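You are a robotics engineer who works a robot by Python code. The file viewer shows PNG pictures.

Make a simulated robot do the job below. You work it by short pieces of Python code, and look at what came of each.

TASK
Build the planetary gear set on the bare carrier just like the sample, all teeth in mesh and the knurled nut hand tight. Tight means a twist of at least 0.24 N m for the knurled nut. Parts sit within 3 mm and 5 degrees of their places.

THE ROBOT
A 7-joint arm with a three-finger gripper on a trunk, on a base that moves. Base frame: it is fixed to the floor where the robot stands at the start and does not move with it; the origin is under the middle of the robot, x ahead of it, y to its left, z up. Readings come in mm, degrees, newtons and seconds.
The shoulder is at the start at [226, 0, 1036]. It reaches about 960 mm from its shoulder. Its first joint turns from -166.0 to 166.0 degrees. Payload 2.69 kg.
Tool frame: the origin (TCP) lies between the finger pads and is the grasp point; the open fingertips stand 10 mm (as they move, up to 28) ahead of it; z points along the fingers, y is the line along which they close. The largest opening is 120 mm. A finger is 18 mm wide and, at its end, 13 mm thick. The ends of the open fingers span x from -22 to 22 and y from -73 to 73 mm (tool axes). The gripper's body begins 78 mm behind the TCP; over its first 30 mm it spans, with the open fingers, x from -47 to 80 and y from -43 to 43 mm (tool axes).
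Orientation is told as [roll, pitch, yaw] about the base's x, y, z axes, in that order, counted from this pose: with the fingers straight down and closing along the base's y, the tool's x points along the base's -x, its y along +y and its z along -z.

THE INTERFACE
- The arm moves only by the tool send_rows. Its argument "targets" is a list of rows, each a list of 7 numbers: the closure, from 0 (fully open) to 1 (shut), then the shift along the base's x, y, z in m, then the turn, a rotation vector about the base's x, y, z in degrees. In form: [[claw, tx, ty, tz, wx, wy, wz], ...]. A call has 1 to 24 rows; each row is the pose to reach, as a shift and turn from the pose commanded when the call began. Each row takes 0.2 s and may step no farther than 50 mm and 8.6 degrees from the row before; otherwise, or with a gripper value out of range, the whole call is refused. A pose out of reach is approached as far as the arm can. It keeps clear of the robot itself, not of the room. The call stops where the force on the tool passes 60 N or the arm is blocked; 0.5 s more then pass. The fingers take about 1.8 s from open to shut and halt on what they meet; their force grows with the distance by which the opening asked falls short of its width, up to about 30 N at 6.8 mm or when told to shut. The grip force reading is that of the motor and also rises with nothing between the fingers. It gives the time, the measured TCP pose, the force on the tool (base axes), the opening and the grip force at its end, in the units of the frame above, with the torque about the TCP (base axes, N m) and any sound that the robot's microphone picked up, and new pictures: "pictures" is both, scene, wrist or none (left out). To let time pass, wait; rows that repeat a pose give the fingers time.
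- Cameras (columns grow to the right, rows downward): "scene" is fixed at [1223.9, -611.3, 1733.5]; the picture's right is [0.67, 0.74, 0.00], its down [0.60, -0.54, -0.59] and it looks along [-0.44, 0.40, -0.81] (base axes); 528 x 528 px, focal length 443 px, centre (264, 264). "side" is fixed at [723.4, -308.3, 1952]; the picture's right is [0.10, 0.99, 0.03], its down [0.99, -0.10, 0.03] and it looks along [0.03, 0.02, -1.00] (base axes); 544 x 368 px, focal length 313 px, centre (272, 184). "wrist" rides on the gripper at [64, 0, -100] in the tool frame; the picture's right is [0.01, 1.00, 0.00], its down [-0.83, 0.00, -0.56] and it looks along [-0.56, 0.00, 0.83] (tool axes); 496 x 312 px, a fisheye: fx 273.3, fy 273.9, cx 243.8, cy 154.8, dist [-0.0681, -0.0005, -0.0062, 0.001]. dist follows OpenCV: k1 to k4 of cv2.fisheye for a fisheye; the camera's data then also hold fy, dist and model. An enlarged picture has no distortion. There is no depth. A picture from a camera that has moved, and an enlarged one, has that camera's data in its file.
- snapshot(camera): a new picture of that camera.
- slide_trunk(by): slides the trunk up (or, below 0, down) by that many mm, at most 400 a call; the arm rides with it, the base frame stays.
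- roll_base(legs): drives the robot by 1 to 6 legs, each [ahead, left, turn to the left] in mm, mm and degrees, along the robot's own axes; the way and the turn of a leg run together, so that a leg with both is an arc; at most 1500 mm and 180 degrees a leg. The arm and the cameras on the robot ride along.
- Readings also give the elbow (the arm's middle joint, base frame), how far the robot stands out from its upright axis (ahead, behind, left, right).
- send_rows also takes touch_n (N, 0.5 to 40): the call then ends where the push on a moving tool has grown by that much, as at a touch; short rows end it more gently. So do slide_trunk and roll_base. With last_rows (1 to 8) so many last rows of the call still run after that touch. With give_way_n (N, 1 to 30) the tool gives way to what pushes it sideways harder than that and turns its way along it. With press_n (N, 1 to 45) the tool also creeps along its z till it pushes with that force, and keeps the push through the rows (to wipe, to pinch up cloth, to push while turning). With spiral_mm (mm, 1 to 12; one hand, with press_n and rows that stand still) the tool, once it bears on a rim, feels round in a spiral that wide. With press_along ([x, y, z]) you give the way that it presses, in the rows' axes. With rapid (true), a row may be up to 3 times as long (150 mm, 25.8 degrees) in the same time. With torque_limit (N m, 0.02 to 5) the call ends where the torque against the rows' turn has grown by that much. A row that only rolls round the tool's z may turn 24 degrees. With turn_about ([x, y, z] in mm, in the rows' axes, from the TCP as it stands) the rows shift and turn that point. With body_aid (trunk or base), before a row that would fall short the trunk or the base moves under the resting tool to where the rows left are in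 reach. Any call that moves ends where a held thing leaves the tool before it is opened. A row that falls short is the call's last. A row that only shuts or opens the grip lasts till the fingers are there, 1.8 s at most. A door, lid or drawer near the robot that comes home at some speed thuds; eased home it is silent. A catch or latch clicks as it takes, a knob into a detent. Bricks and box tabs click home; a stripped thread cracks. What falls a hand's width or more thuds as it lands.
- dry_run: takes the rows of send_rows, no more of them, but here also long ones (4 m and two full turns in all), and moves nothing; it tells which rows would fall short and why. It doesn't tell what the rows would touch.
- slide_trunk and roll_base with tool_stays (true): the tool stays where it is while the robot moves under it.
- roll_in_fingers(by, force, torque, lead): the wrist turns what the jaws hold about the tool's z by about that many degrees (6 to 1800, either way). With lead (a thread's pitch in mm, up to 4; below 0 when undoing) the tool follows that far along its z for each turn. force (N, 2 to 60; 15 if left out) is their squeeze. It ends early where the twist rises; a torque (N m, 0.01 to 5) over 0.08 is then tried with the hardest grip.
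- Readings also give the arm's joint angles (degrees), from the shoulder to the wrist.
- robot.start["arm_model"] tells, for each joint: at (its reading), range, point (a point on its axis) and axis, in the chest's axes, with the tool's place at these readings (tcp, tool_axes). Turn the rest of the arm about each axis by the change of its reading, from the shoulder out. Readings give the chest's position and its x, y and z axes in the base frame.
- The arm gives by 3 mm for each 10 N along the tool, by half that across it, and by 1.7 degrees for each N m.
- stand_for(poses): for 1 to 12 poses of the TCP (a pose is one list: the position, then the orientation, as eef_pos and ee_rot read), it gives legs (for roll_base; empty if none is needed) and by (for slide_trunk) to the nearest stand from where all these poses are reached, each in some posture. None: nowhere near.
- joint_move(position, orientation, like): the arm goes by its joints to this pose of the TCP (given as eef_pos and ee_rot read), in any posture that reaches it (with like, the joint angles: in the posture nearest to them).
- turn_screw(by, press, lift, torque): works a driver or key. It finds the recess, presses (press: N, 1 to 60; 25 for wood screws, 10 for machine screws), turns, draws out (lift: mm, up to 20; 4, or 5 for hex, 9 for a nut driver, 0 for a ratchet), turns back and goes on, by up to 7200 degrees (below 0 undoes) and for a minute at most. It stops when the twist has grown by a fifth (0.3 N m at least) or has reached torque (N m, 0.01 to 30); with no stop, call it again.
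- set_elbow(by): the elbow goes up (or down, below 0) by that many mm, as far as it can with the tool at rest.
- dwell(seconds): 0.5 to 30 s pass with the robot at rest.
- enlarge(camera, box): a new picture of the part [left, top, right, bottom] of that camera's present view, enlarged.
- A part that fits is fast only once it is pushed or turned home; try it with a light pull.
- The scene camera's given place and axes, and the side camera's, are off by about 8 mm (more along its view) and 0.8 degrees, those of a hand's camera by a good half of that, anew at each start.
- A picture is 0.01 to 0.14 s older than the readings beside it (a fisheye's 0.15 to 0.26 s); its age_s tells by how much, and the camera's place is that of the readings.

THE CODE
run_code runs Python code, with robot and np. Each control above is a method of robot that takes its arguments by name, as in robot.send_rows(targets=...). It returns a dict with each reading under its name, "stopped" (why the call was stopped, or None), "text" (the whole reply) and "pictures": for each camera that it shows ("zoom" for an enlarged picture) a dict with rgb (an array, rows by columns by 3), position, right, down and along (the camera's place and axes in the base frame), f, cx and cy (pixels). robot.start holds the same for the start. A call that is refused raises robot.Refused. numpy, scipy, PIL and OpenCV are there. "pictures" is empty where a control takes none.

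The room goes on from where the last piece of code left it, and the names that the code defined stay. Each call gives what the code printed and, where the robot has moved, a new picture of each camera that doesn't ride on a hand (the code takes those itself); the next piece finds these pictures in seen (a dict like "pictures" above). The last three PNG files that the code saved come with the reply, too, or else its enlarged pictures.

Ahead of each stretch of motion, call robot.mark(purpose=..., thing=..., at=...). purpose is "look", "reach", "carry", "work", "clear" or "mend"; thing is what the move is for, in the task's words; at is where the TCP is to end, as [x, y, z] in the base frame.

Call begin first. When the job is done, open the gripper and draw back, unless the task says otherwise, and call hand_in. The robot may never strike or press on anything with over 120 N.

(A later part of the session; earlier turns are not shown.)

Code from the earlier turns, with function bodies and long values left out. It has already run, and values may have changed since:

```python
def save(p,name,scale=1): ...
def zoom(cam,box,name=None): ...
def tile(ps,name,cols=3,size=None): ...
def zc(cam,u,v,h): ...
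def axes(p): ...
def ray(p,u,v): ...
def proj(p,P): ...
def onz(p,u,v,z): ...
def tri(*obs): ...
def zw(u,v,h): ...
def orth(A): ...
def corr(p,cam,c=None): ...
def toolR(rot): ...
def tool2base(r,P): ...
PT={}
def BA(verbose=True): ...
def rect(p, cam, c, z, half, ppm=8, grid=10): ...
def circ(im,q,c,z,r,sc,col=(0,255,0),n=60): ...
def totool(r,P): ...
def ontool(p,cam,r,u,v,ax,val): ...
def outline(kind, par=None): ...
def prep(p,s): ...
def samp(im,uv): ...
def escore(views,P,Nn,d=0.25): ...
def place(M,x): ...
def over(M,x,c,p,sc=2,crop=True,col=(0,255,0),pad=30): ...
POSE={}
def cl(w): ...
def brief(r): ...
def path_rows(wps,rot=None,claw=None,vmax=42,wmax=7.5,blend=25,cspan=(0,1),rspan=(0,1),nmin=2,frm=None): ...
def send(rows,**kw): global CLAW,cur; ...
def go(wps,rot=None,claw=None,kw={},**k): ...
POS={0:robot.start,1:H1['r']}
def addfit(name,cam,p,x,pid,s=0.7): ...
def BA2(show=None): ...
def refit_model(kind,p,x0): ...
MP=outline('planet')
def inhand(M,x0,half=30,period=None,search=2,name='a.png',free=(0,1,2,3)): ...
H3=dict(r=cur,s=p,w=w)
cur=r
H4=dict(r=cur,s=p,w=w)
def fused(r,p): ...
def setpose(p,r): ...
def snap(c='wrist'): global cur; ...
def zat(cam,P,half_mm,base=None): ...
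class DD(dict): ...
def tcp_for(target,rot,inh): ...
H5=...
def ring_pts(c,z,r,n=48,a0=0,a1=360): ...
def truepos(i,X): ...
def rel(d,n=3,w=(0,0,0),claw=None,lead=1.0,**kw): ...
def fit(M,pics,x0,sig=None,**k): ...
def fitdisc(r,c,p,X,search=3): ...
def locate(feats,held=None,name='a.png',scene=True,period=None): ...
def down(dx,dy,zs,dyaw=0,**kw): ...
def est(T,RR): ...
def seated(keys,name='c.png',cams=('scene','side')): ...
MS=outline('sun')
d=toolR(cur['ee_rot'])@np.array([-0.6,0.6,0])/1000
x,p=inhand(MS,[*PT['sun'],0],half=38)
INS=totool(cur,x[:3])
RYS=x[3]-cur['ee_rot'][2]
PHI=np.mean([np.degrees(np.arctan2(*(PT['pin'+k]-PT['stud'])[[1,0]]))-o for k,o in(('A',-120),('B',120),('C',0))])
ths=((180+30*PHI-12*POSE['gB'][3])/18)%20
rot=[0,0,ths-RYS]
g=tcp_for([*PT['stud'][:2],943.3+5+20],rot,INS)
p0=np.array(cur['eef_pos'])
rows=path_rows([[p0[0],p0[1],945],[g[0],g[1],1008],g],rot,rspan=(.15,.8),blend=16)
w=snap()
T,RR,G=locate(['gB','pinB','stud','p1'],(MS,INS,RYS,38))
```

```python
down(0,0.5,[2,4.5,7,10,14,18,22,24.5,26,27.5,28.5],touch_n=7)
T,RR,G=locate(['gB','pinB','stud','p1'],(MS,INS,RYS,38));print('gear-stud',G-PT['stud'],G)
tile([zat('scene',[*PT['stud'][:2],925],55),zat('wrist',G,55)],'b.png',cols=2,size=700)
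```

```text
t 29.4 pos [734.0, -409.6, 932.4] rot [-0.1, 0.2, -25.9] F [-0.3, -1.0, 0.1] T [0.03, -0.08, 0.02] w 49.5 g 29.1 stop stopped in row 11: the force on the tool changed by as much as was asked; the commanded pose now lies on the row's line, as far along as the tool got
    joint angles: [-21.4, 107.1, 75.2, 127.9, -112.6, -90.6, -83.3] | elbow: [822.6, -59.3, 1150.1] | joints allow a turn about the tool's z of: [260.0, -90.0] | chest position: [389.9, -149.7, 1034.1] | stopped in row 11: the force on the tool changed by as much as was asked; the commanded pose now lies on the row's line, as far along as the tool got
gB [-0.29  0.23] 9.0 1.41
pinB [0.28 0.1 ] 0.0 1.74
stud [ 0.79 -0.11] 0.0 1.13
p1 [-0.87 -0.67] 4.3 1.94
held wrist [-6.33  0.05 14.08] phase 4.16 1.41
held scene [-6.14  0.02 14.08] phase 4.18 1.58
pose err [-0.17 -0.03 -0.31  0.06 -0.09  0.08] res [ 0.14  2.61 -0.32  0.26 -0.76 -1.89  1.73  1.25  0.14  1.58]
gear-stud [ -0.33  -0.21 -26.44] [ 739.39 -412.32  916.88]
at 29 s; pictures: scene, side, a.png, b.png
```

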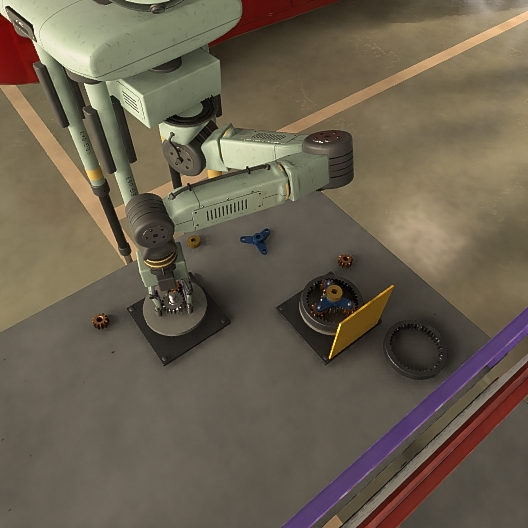

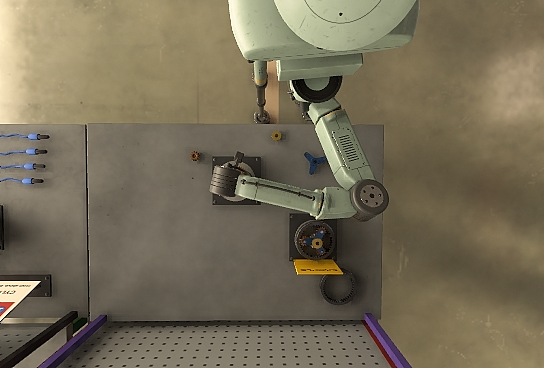

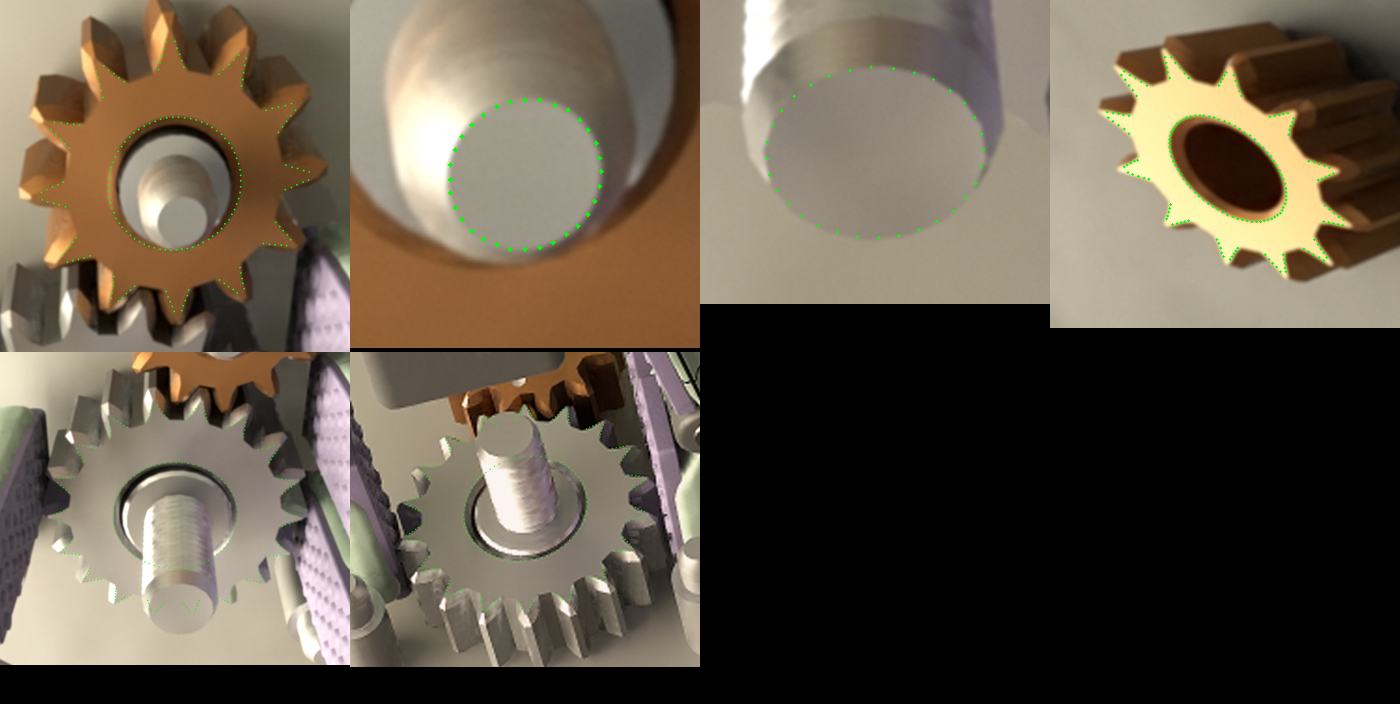

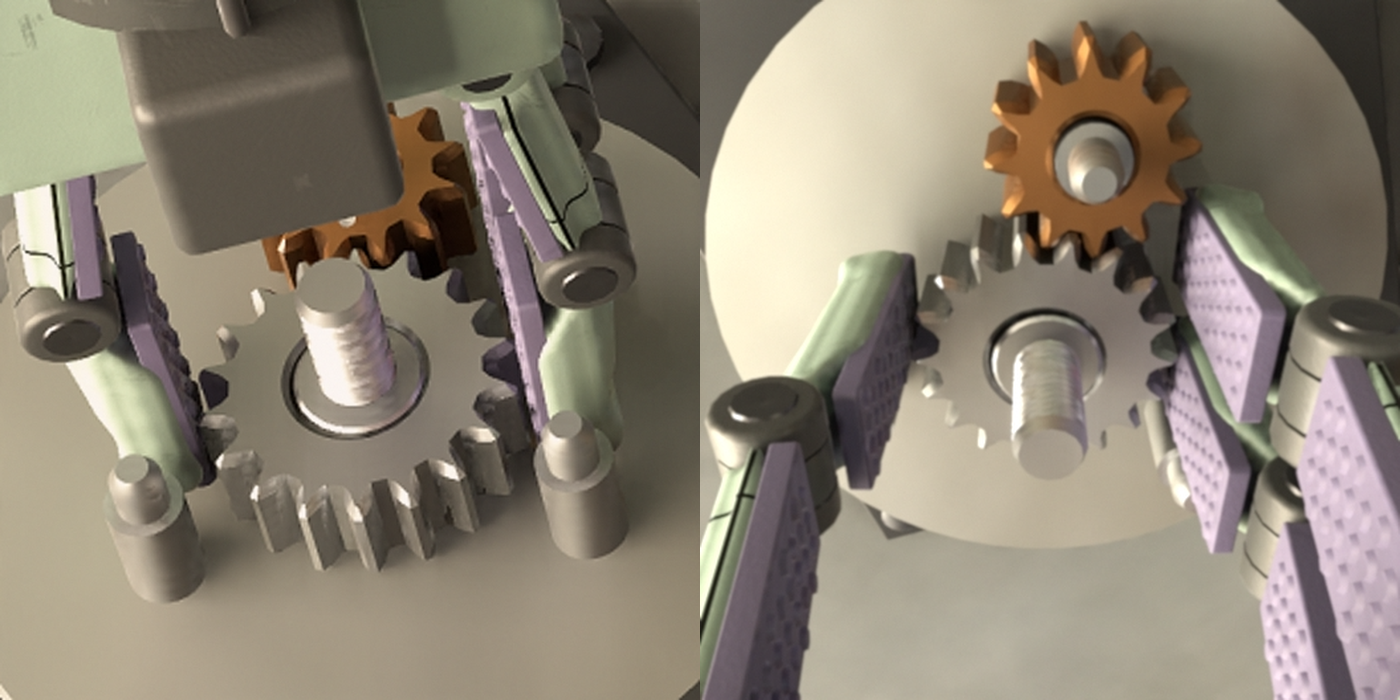

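```python
E=est(T,RR);p0=E['eef_pos']
rot=[0,0,POSE['p3'][3]+30];gs=tcp_for(PT['p3'],rot,[0,1.1,12])
robot.mark(purpose='clear',thing='sun gear',at=[p0[0],p0[1],990])
send([[cl(58),0,0,0,0,0,0]])
rows=path_rows([[p0[0],p0[1],1010],[gs[0],gs[1],975],[gs[0],gs[1],908]],rot,cl(48),cspan=(.2,.7),rspan=(.17,.8),blend=18,frm=E)
d=robot.dry_run(targets=rows.tolist());print(len(rows),d['text']);assert 'every row is in reach' in d['text']
robot.mark(purpose='reach',thing='second planet gear',at=gs.tolist())
send(rows)
w=snap();x,p=inhand(MP,[*PT['p3'],POSE['p3'][3]+30],free=(0,1,3),search=3);POS[8]=cur;addfit('p3','wrist',p,x,8,1)
PT['gsun']=np.array([*PT['stud'][:2],917]);POSE['gsun']=np.r_[PT['gsun'],4.1]
seated(['gB','gsun'])
```

```text
t 29.9 pos [732.7, -409.5, 931.4] rot [-0.1, 0.1, -25.8] F [0.2, -0.1, -0.7] T [0.02, 0.01, 0.01] w 57.3 g 0.0 stop None
    mean force: [0.0, -0.13, 0.08] | joint angles: [-21.5, 107.2, 75.2, 128.1, -112.7, -90.6, -83.4] | elbow: [821.7, -58.0, 1150.8] | joints allow a turn about the tool's z of: [260.0, -90.0] | chest position: [389.9, -149.7, 1034.2]
16 every row is in reach
t 33.7 pos [899.4, -26.0, 909.2] rot [-0.2, 0.0, 15.3] F [0.1, 0.1, -0.3] T [0.03, 0.03, -0.03] w 47.4 g 0.1 stop None
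    joint angles: [-76.6, 98.6, 78.3, 116.4, -103.1, -96.2, -56.9] | elbow: [606.3, 185.7, 1096.1] | joints allow a turn about the tool's z of: [230.0, -120.0] | chest position: [389.9, -149.7, 1034.3]
fit [896.91 -25.87 867.34  15.16] 1.51 in tool [ 1.56  1.34 41.47] rel yaw -0.11
gB [ 709.04 -389.97  917.24    8.99] 1.52
gsun [ 739.36 -412.31  917.31    4.14] 1.52
at 34 s; pictures: scene, side, a.png, c.png
```

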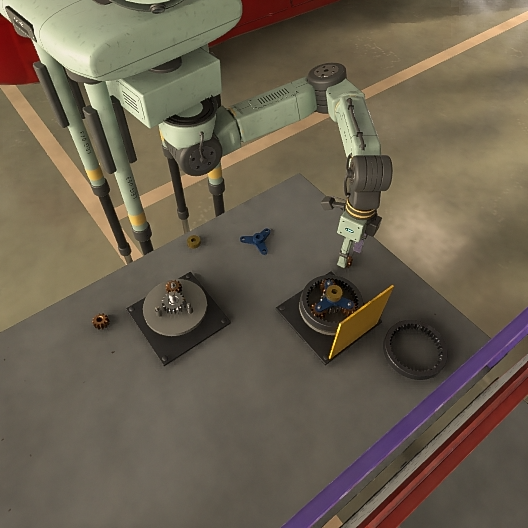

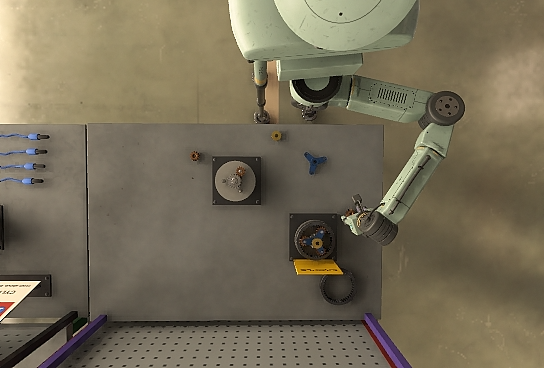

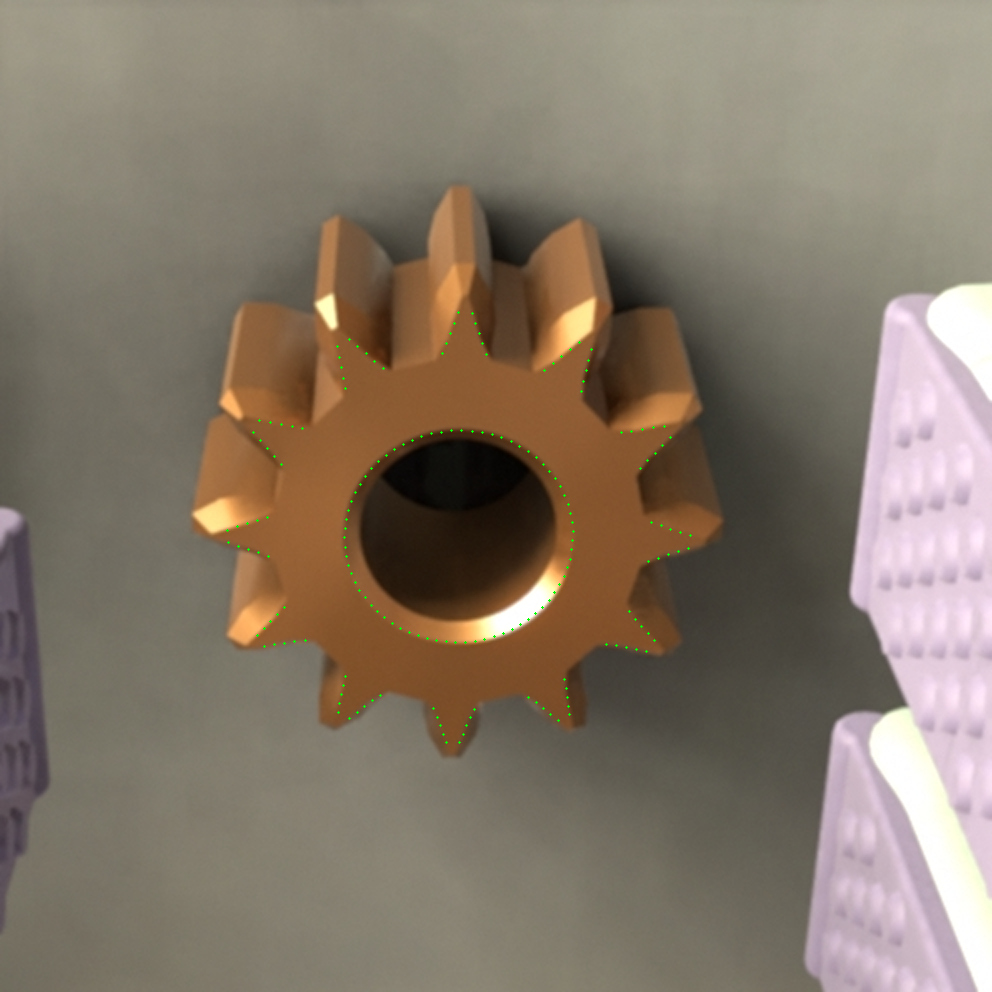

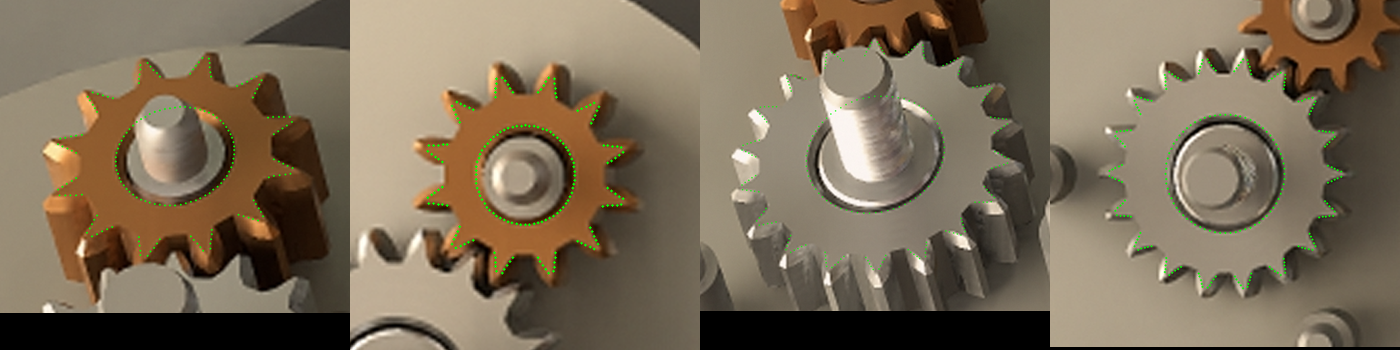

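```python
def grab_planet(x,key):
    rot=[0,0,x[3]];gs=tcp_for(x[:3],rot,[0,1.1,12])
    go([gs],rot,cl(41),vmax=12)
    w=snap();x,p=inhand(MP,x,name=None)
    e=totool(cur,x[:3])-[0,1.1,12];e[2]=0;assert np.linalg.norm(e)<3.5
    d=toolR(cur['ee_rot'])@e*0.7/1000
    send([[cl(36),*d,0,0,0],[1,*d,0,0,0]])
    w=snap();x,p=inhand(MP,x)
    return totool(cur,x[:3]),x[3]-cur['ee_rot'][2]
INP,RYP=grab_planet(x,'p3')
```

```text
t 34.9 pos [894.5, -26.0, 880.1] rot [0.4, -0.2, 15.3] F [0.2, -0.4, -0.2] T [0.0, 0.01, 0.01] w 42.0 g 0.0 stop None
    joint angles: [-76.9, 96.4, 81.4, 118.2, -99.5, -94.7, -57.7] | elbow: [608.6, 188.7, 1079.7] | joints allow a turn about the tool's z of: [230.0, -120.0] | chest position: [389.9, -149.7, 1034.3]
fit [894.63 -25.81 869.23  15.09] 1.58 in tool [ 0.72  0.3  10.48] rel yaw -0.21
t 36.1 pos [894.1, -26.4, 880.4] rot [0.4, -0.2, 15.3] F [-0.5, 0.5, 0.5] T [0.01, 0.03, -0.01] w 32.3 g 29.6 stop None
    joint angles: [-76.9, 96.4, 81.4, 118.3, -99.5, -94.7, -57.8] | elbow: [608.6, 188.7, 1079.7] | joints allow a turn about the tool's z of: [230.0, -110.0] | chest position: [389.9, -149.7, 1034.3]
fit [894.67 -25.37 870.25  15.12] 1.59 in tool [0.08 1.03 9.77] rel yaw -0.18
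at 36 s; pictures: scene, side, a.png
```

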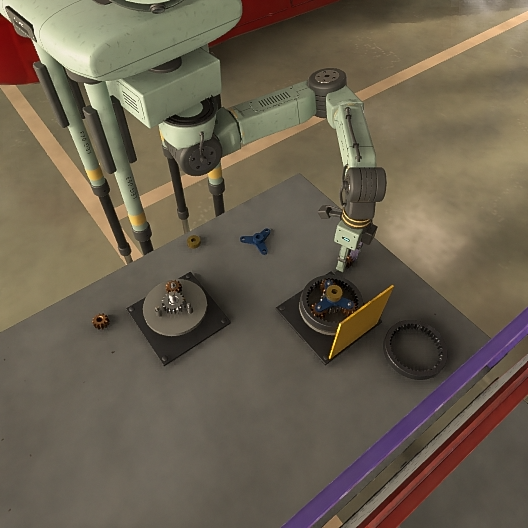

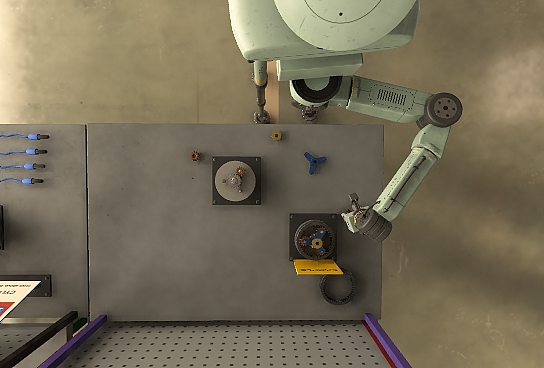

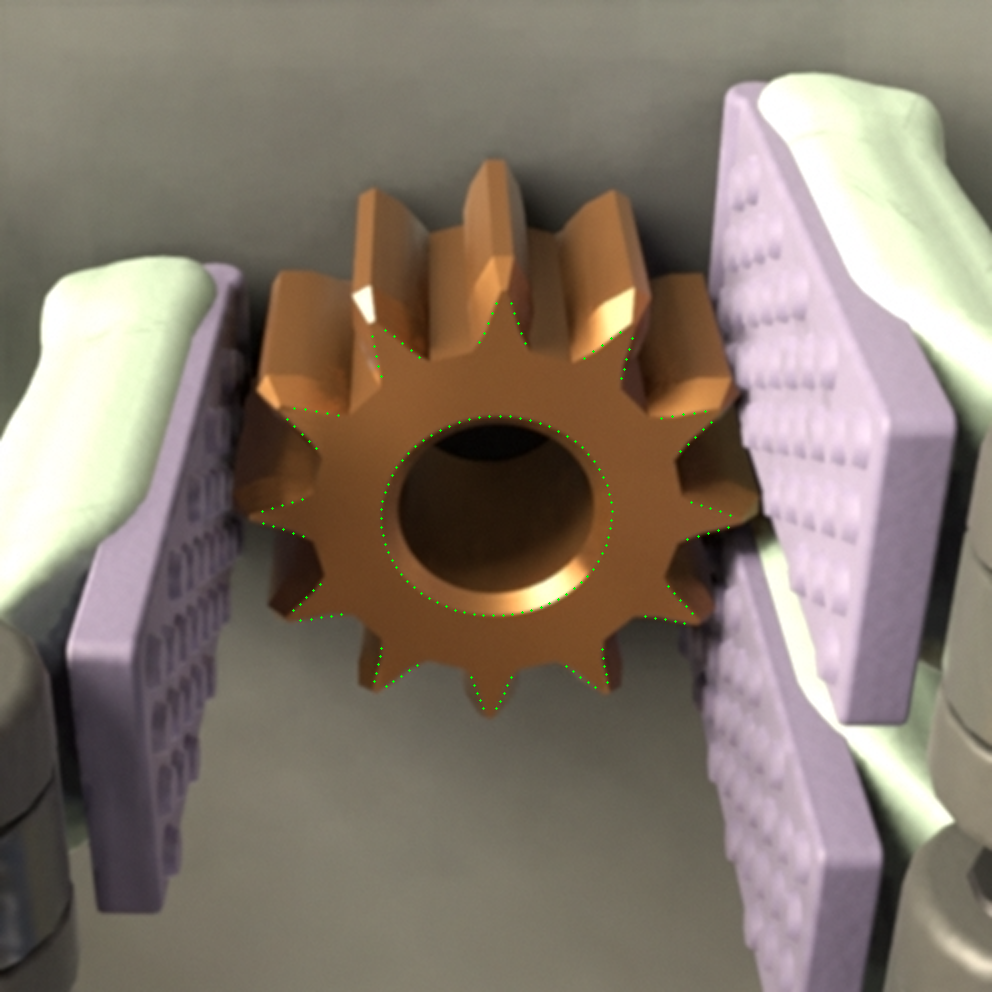

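```python
sc=[]
for i,H in((3,H3),(4,H4),(5,H5)):
    X=tool2base(POS[i],PT['t_p2']);x,s=fit(MP,[('wrist',H['w'])],[*X,-21],free=(0,1,2,3));o=corr(H['w'],'wrist')['position']
    sc.append(np.linalg.norm(X-o)/np.linalg.norm(x[:3]-o))
print(sc);MP=(MP[0]*np.mean(sc),MP[1])
w=snap();x,p=inhand(MP,[*tool2base(cur,INP),15.1],name=None);INP=totool(cur,x[:3]);RYP=x[3]-cur['ee_rot'][2]
thp=((180+30*PHI-18*POSE['gsun'][3])/12)%30;rot=[0,0,thp-RYP];print(thp,rot)
g=tcp_for([*PT['pinC'][:2],927.3+5+20],rot,INP);p0=np.array(cur['eef_pos'])
rows=path_rows([[p0[0],p0[1],975],[g[0],g[1],1000],g],rot,rspan=(.15,.8),blend=16);d=robot.dry_run(targets=rows.tolist());print(len(rows),d['text']);assert 'every row is in reach' in d['text']
robot.mark(purpose='carry',thing='second planet gear',at=[g[0],g[1],928.5])
send(rows)
w=snap();save(w,'b.png',2)
for k in('gB','gsun'): PT[k]=POSE[k][:3].copy()
T,RR,G=locate(['gsun','stud','pinB','pinA'],(MP,INP,RYP,30));print('gear-pin',G-PT['pinC'],G)
```

```text
[np.float64(1.0150834162935156), np.float64(1.014723849683772), np.float64(1.0143765867544423)]
fit [895.63 -25.03 868.46  15.13] 1.57 in tool [-0.94  1.1  11.57] rel yaw -0.17
8.99763271852369 [0, 0, np.float64(9.168420364890345)]
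15 every row is in reach
t 39.5 pos [770.9, -397.2, 963.2] rot [-0.1, 0.3, 9.1] F [0.0, 0.8, -0.5] T [-0.03, -0.01, 0.0] w 32.3 g 30.0 stop None
    joint angles: [-25.2, 109.9, 73.3, 122.4, -115.8, -92.5, -110.1] | elbow: [807.4, -37.9, 1164.8] | joints allow a turn about the tool's z of: [290.0, -70.0] | chest position: [389.9, -149.7, 1034.3]
gsun [-0.13  1.  ] 4.2 1.47
stud [0.09 1.03] 0.0 1.55
pinB [0.05 0.84] 0.0 1.95
pinA [0.15 0.8 ] 0.0 1.61
held wrist [-0.93  1.1  11.57] phase 9.04 1.75
held scene [-0.72  0.61 11.57] phase 8.8 1.61
pose err [-0.07 -0.77  0.15 -0.02 -0.01  0.03] res [-0.95  0.58 -1.32 -0.64 -0.33  0.08  0.24 -0.75 -1.35  0.78]
gear-pin [-2.2  -0.81 23.93] [ 771.87 -397.55  951.27]
at 40 s; pictures: scene, side, b.png, a.png
```

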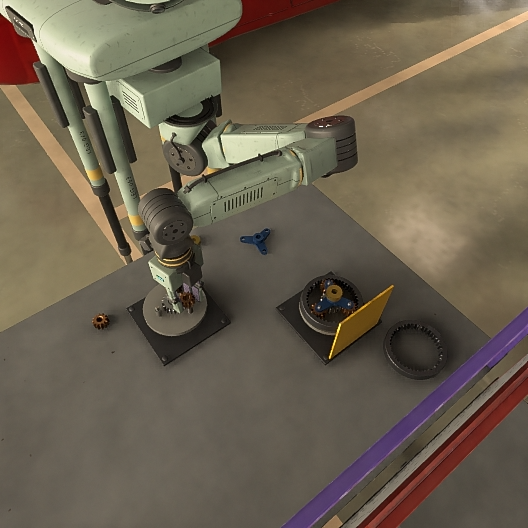

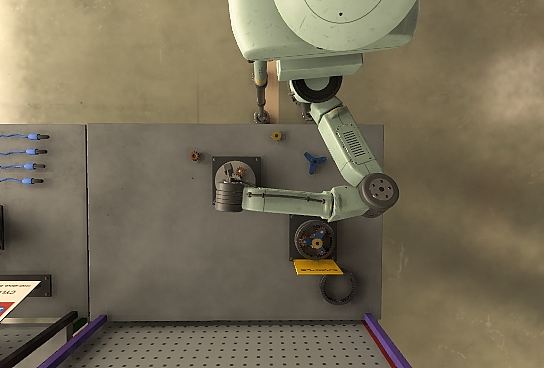

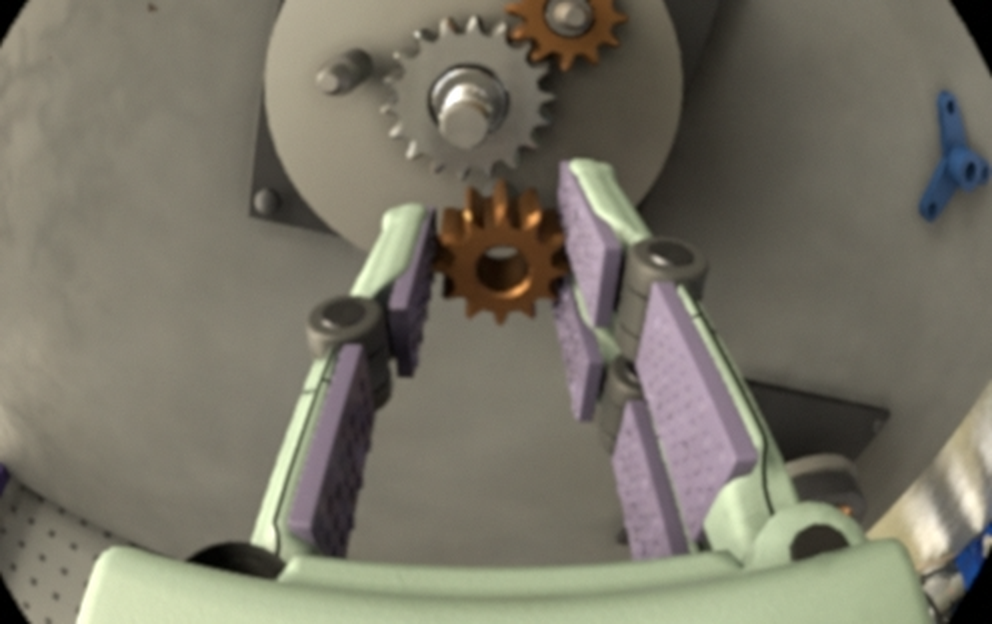

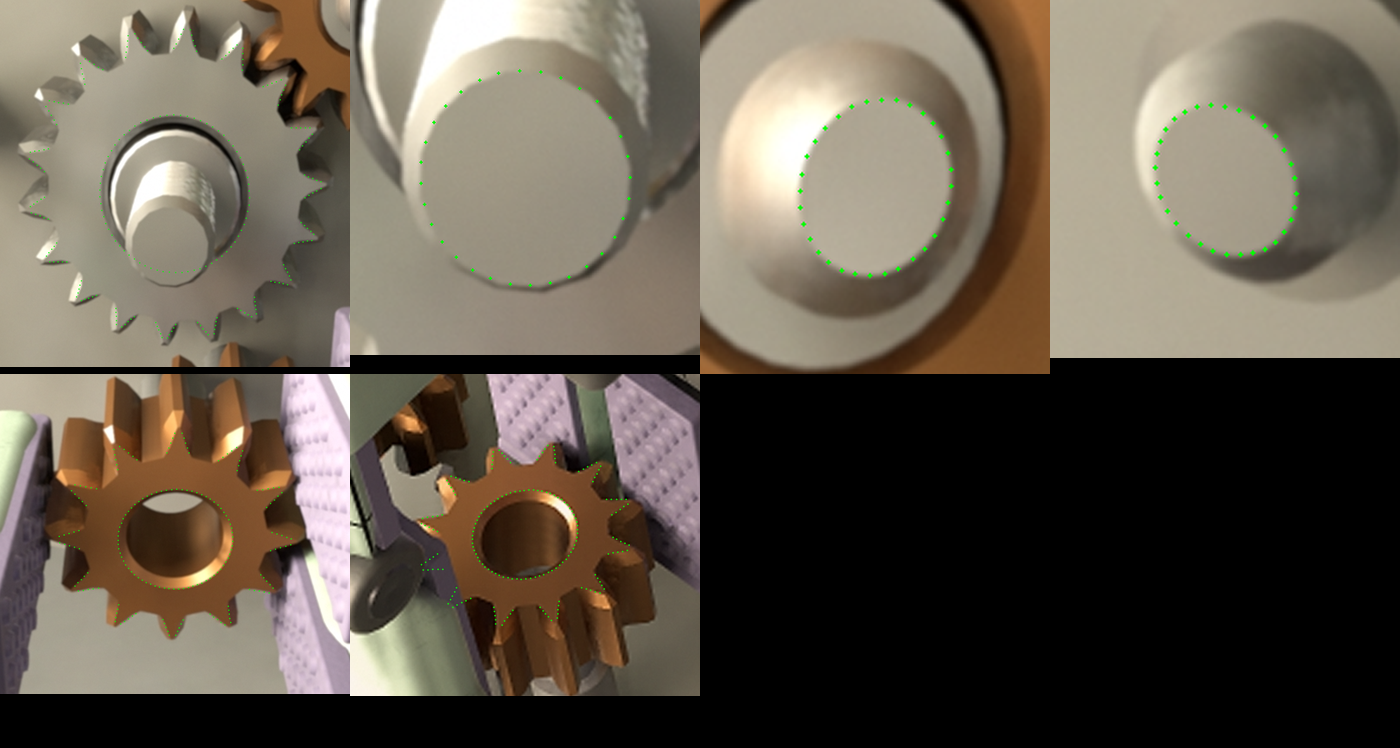

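```python
rel([1.8,0.5,-11],3,lead=.6,touch_n=6)
T,RR,G=locate(['gsun','stud','pinB','pinA'],(MP,INP,RYP,30));print('gear-pin',G-PT['pinC'],G)
```

```text
t 40.5 pos [774.9, -397.6, 952.1] rot [-0.1, 0.4, 9.1] F [0.1, -0.7, -0.1] T [-0.01, -0.02, 0.0] w 32.3 g 30.5 stop None
    joint angles: [-25.4, 109.0, 74.7, 123.0, -114.4, -91.8, -109.9] | elbow: [811.9, -38.9, 1163.2] | joints allow a turn about the tool's z of: [290.0, -70.0] | chest position: [390.0, -149.7, 1034.2]
gsun [ 0.29 -0.18] 4.2 1.54
stud [ 0.61 -0.14] 0.0 1.52
pinB [ 0.46 -0.21] 0.0 1.95
pinA [ 0.58 -0.47] 0.0 1.64
held wrist [-0.95  1.1  11.57] phase 9.01 1.79
held scene [-0.88  1.1  11.57] phase 8.72 1.57
pose err [-0.4   0.19 -0.53  0.01 -0.   -0.02] res [-0.28  1.   -0.32 -0.44  0.61 -0.38  0.54 -0.2   0.15 -0.41]
gear-pin [ 0.85  0.53 12.51] [ 774.91 -396.21  939.85]
at 41 s; pictures: scene, side, a.png
```

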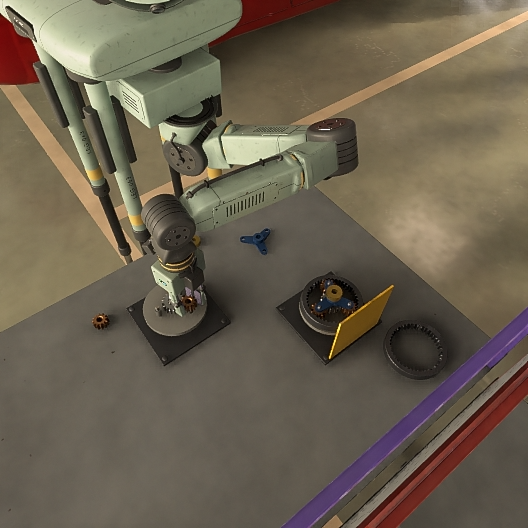

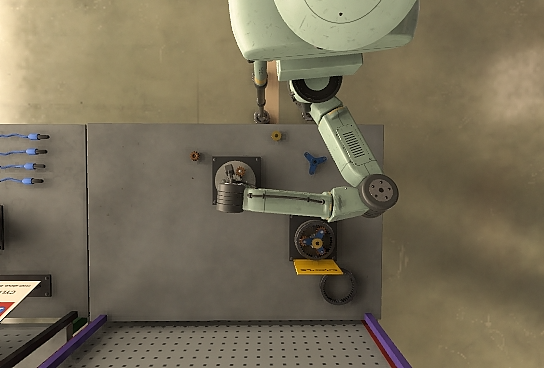

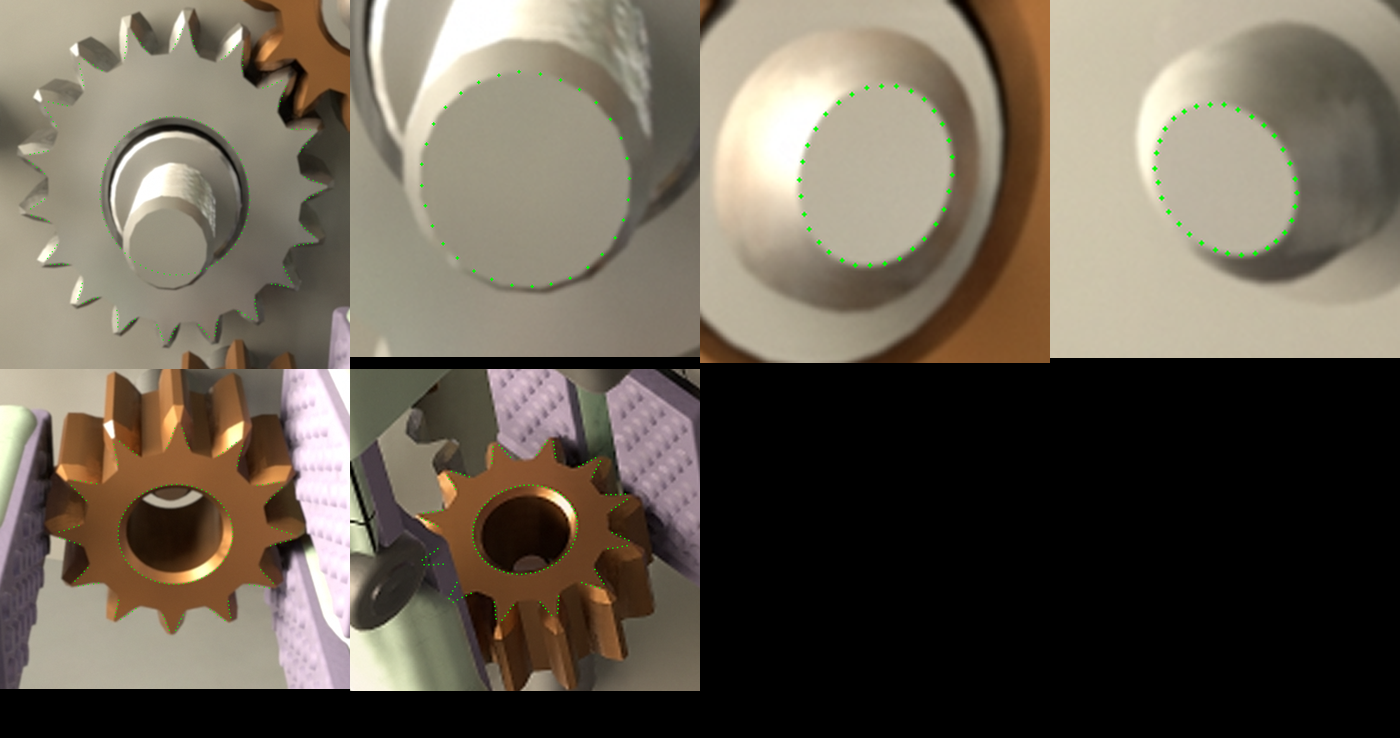

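```python
down(-0.8,-0.5,[1.2,3.5,6,10,14,18,21,23,24.5,26],touch_n=7)
T,RR,G=locate(['gsun','stud','pinB','pinA'],(MP,INP,RYP,30));print('gear-pin',G-PT['pinC'],G)
```

```text
t 43.2 pos [774.6, -398.3, 930.1] rot [-0.1, 0.3, 9.1] F [-0.6, -0.1, 0.5] T [0.02, -0.02, -0.04] w 32.3 g 29.6 stop stopped in row 10: the force on the tool changed by as much as was asked; the commanded pose now lies on the row's line, as far along as the tool got
    joint angles: [-25.2, 108.2, 77.5, 124.4, -112.1, -89.5, -110.4] | elbow: [810.8, -36.6, 1153.9] | joints allow a turn about the tool's z of: [290.0, -70.0] | chest position: [389.9, -149.6, 1033.7] | stopped in row 10: the force on the tool changed by as much as was asked; the commanded pose now lies on the row's line, as far along as the tool got
gsun [ 0.34 -0.57] 4.2 1.6
stud [ 0.79 -0.54] 0.0 1.39
pinB [ 0.11 -0.3 ] 0.0 1.89
pinA [ 0.7  -1.37] 0.0 1.43
held wrist [-0.94  1.08 11.57] phase 9.02 1.67
held scene [-1.03  1.42 11.57] phase 8.87 1.47
pose err [-0.29  0.59 -0.91  0.03 -0.04 -0.02] res [-0.31  0.84 -0.26 -1.01 -1.01  1.08  2.13 -0.41  0.83  0.82]
gear-pin [  0.33  -0.2  -10.16] [ 774.4  -396.94  917.19]
at 43 s; pictures: scene, side, a.png
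```

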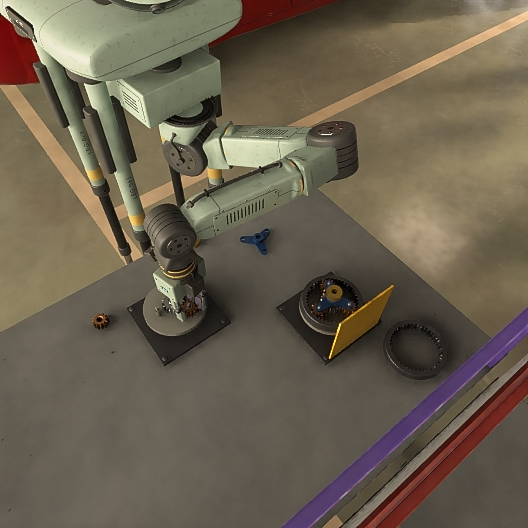

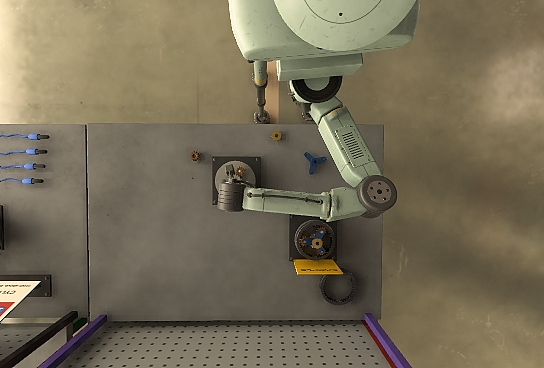

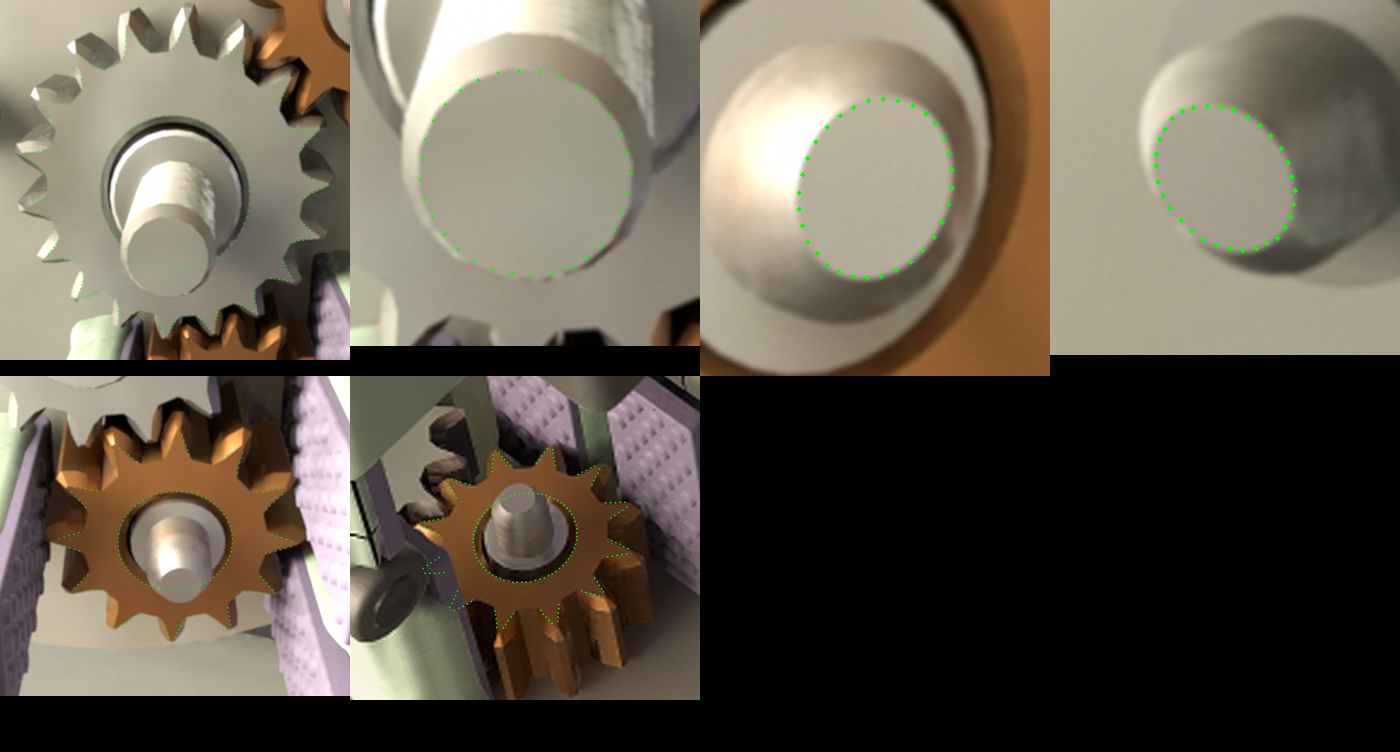

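```python
E=est(T,RR);p0=E['eef_pos']
rot=[0,0,4.35-60];gs=tcp_for(PT['p1'],rot,[0,1.1,12])
robot.mark(purpose='clear',thing='second planet gear',at=[p0[0],p0[1],990])
send([[cl(40),0,0,0,0,0,0]])
rows=path_rows([[p0[0],p0[1],1003],[gs[0],gs[1],985],[gs[0],gs[1],908]],rot,cl(48),cspan=(.25,.7),rspan=(.2,.9),blend=15,frm=E)
d=robot.dry_run(targets=rows.tolist());print(len(rows),d['text']);assert 'every row is in reach' in d['text']
robot.mark(purpose='reach',thing='third planet gear',at=gs.tolist())
send(rows)
w=snap();x,p=inhand(MP,[*PT['p1'],rot[2]],free=(0,1,3),search=3);POS[9]=cur;addfit('p1','wrist',p,x,9,1)
PT['gC']=np.array([*PT['pinC'][:2],917.2]);POSE['gC']=np.r_[PT['gC'],9]
```

```text
t 43.8 pos [774.6, -398.4, 930.1] rot [-0.1, 0.3, 9.1] F [0.3, 0.1, 0.9] T [0.01, -0.01, 0.02] w 40.3 g 0.1 stop None
    mean force: [0.09, 0.27, -0.16] | joint angles: [-25.2, 108.2, 77.5, 124.4, -112.1, -89.5, -110.5] | elbow: [810.8, -36.6, 1153.9] | joints allow a turn about the tool's z of: [290.0, -70.0] | chest position: [389.9, -149.7, 1033.8]
15 every row is in reach
t 47.2 pos [638.7, -546.3, 908.9] rot [0.0, 0.3, -55.4] F [0.5, -0.5, -0.9] T [0.0, 0.0, 0.05] w 48.1 g 0.0 stop None
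    joint angles: [8.9, 104.0, 81.4, 116.6, -106.7, -91.3, -71.4] | elbow: [828.0, -236.6, 1126.4] | joints allow a turn about the tool's z of: [240.0, -100.0] | chest position: [391.5, -149.9, 1035.3]
fit [ 639.64 -544.69  867.28  -55.52] 1.84 in tool [ 0.76  1.03 41.49] rel yaw -0.02
at 47 s; pictures: scene, side, a.png
```

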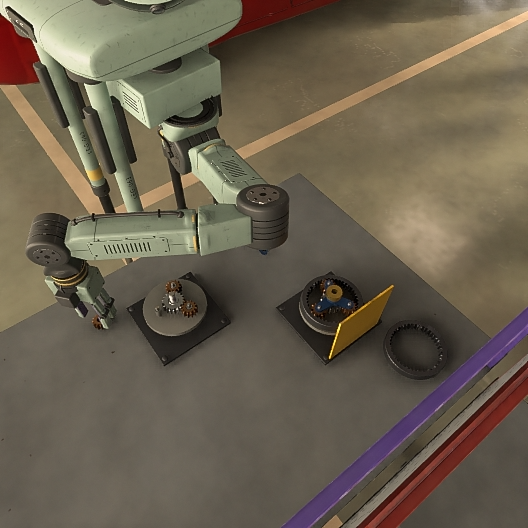

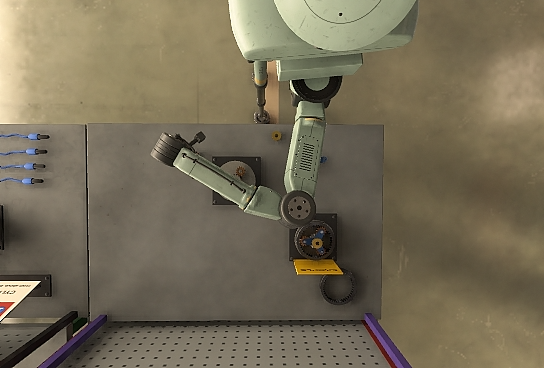

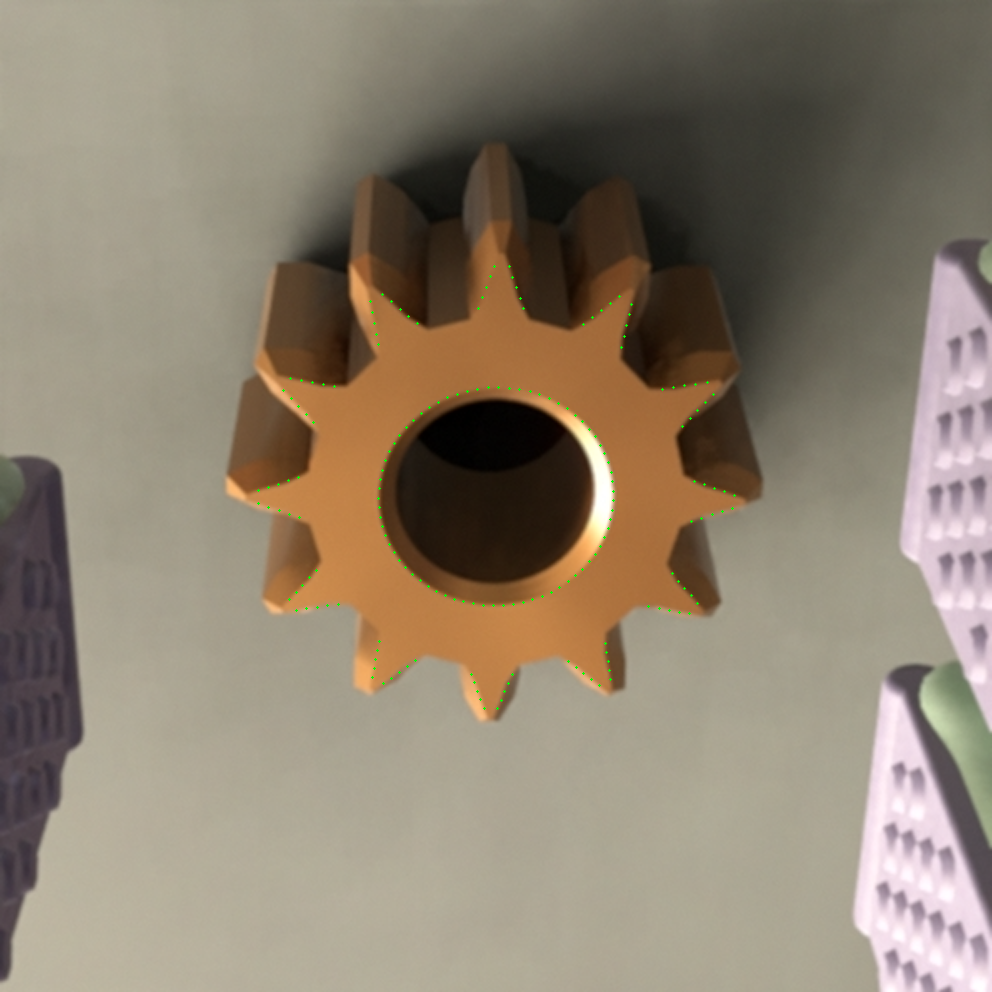

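```python
seated(['gsun','gC'],cams=('scene',))
INP,RYP=grab_planet(x,'p1')
```

```text
gsun [ 739.41 -412.25  917.31    4.19] 1.57
gC [ 774.25 -397.07  917.2     9.01] 1.54
t 48.3 pos [639.0, -545.5, 879.5] rot [0.1, 0.1, -55.6] F [1.5, -0.5, -0.4] T [0.0, 0.01, 0.02] w 41.6 g 0.1 stop None
    joint angles: [8.9, 101.8, 84.4, 118.4, -103.1, -89.3, -72.5] | elbow: [836.6, -239.8, 1112.2] | joints allow a turn about the tool's z of: [240.0, -100.0] | chest position: [391.5, -149.9, 1035.3]
fit [ 641.17 -545.84  865.25  -55.62] 1.88 in tool [-1.37  1.27 13.48] rel yaw -0.07
t 49.5 pos [639.2, -546.1, 878.7] rot [0.2, -0.4, -55.5] F [-1.2, 0.2, -0.6] T [0.02, 0.02, 0.02] w 32.4 g 29.8 stop None
    joint angles: [8.8, 101.9, 84.5, 118.6, -102.6, -89.1, -72.6] | elbow: [835.0, -240.9, 1113.3] | joints allow a turn about the tool's z of: [240.0, -100.0] | chest position: [391.5, -149.9, 1035.3]
fit [ 640.47 -545.99  867.87  -55.77] 1.91 in tool [-0.21  1.05 10.49] rel yaw -0.2
at 50 s; pictures: scene, side, c.png, a.png
```

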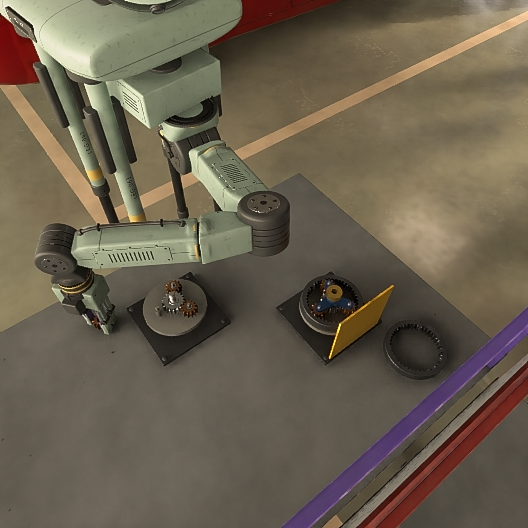

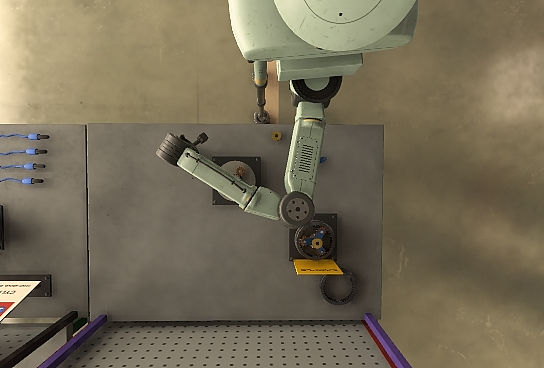

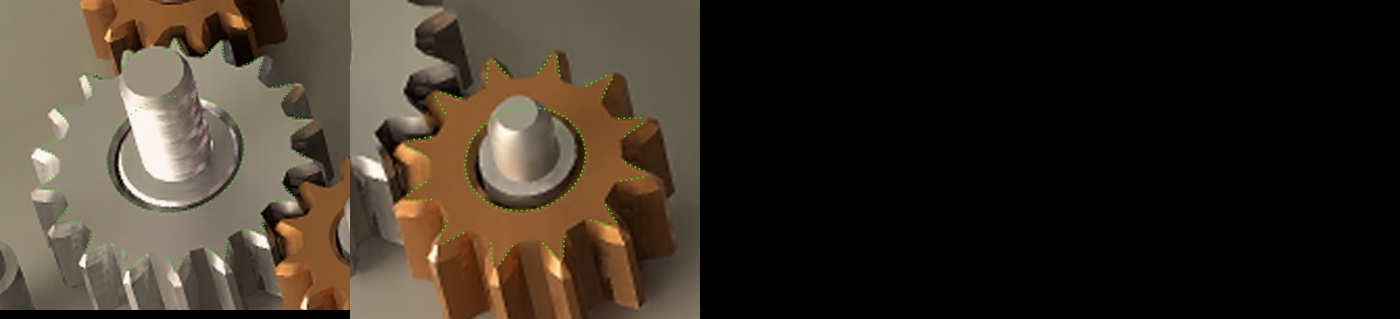

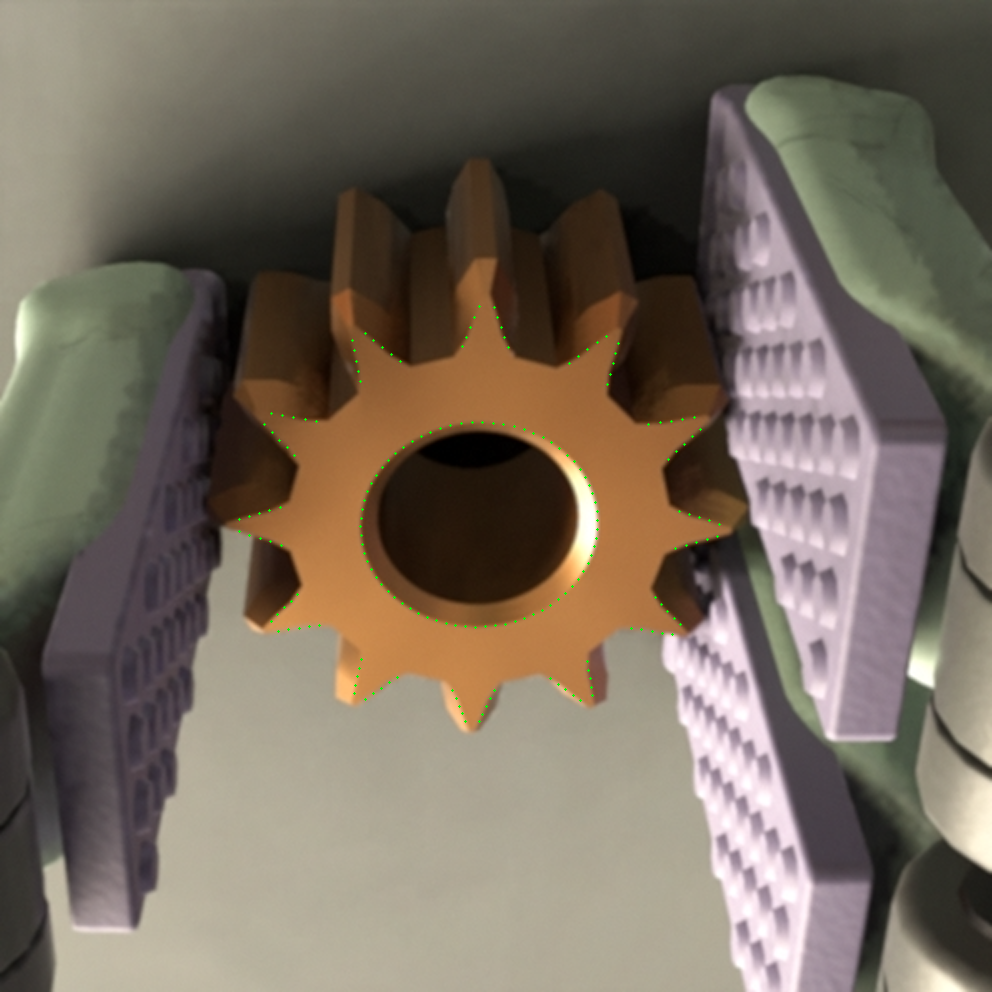

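```python
for k in('gC','gsun'): PT[k]=POSE[k][:3].copy()
thp=((180+30*PHI-18*POSE['gsun'][3])/12)%30;rot=[0,0,thp-120-RYP];print(thp,rot)
g=tcp_for([*PT['pinA'][:2],927.3+5+20],rot,INP);p0=np.array(cur['eef_pos'])
rows=path_rows([[p0[0],p0[1],975],[g[0],g[1],990],g],rot,rspan=(.08,.85),blend=14);d=robot.dry_run(targets=rows.tolist());print(len(rows),d['text']);assert 'every row is in reach' in d['text']
robot.mark(purpose='carry',thing='third planet gear',at=[g[0],g[1],928])
send(rows)
w=snap();save(w,'b.png',2)
x,p=inhand(MP,[*tool2base(cur,INP),rot[2]],name=None)
T,RR,G=locate(['gsun','stud','pinB','pinC'],(MP,INP,RYP,30),scene=False);print('gear-pin',G-PT['pinA'],G)
save(zat('scene',[*PT['pinA'][:2],930],50),'c.png')
```

```text
8.920094290223844 [0, 0, np.float64(-110.879878070895)]
13 every row is in reach
t 52.6 pos [734.3, -447.8, 963.5] rot [-0.4, 0.3, -110.9] F [-0.7, -0.5, -0.7] T [-0.02, -0.05, 0.02] w 32.4 g 29.6 stop None
    joint angles: [-11.9, 102.1, 70.3, 120.3, -111.0, -100.6, -1.7] | elbow: [839.5, -111.1, 1121.7] | joints allow a turn about the tool's z of: [170.0, -180.0] | chest position: [391.5, -149.9, 1035.8]
fit [ 735.85 -449.09  952.39 -111.04] 2.13 in tool [-0.39  1.02 10.87] rel yaw -0.12
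gsun [-0.65  0.02] 4.3 1.75
stud [-0.49 -0.03] 0.0 1.03
pinB [-0.79  0.01] 0.0 1.69
pinC [-0.31  0.25] 0.0 1.74
held wrist [-0.17  1.   10.49] phase -111.03 2.13
pose err [ 0.4  -0.14 -0.62 -0.01 -0.01 -0.04] res [ 0.52 -0.33 -0.27 -0.17  0.28 -0.83 -0.17  0.98]
gear-pin [ 0.4   0.35 24.83] [ 736.32 -449.03  952.15]
at 53 s; pictures: scene, side, b.png, a.png, c.png
```

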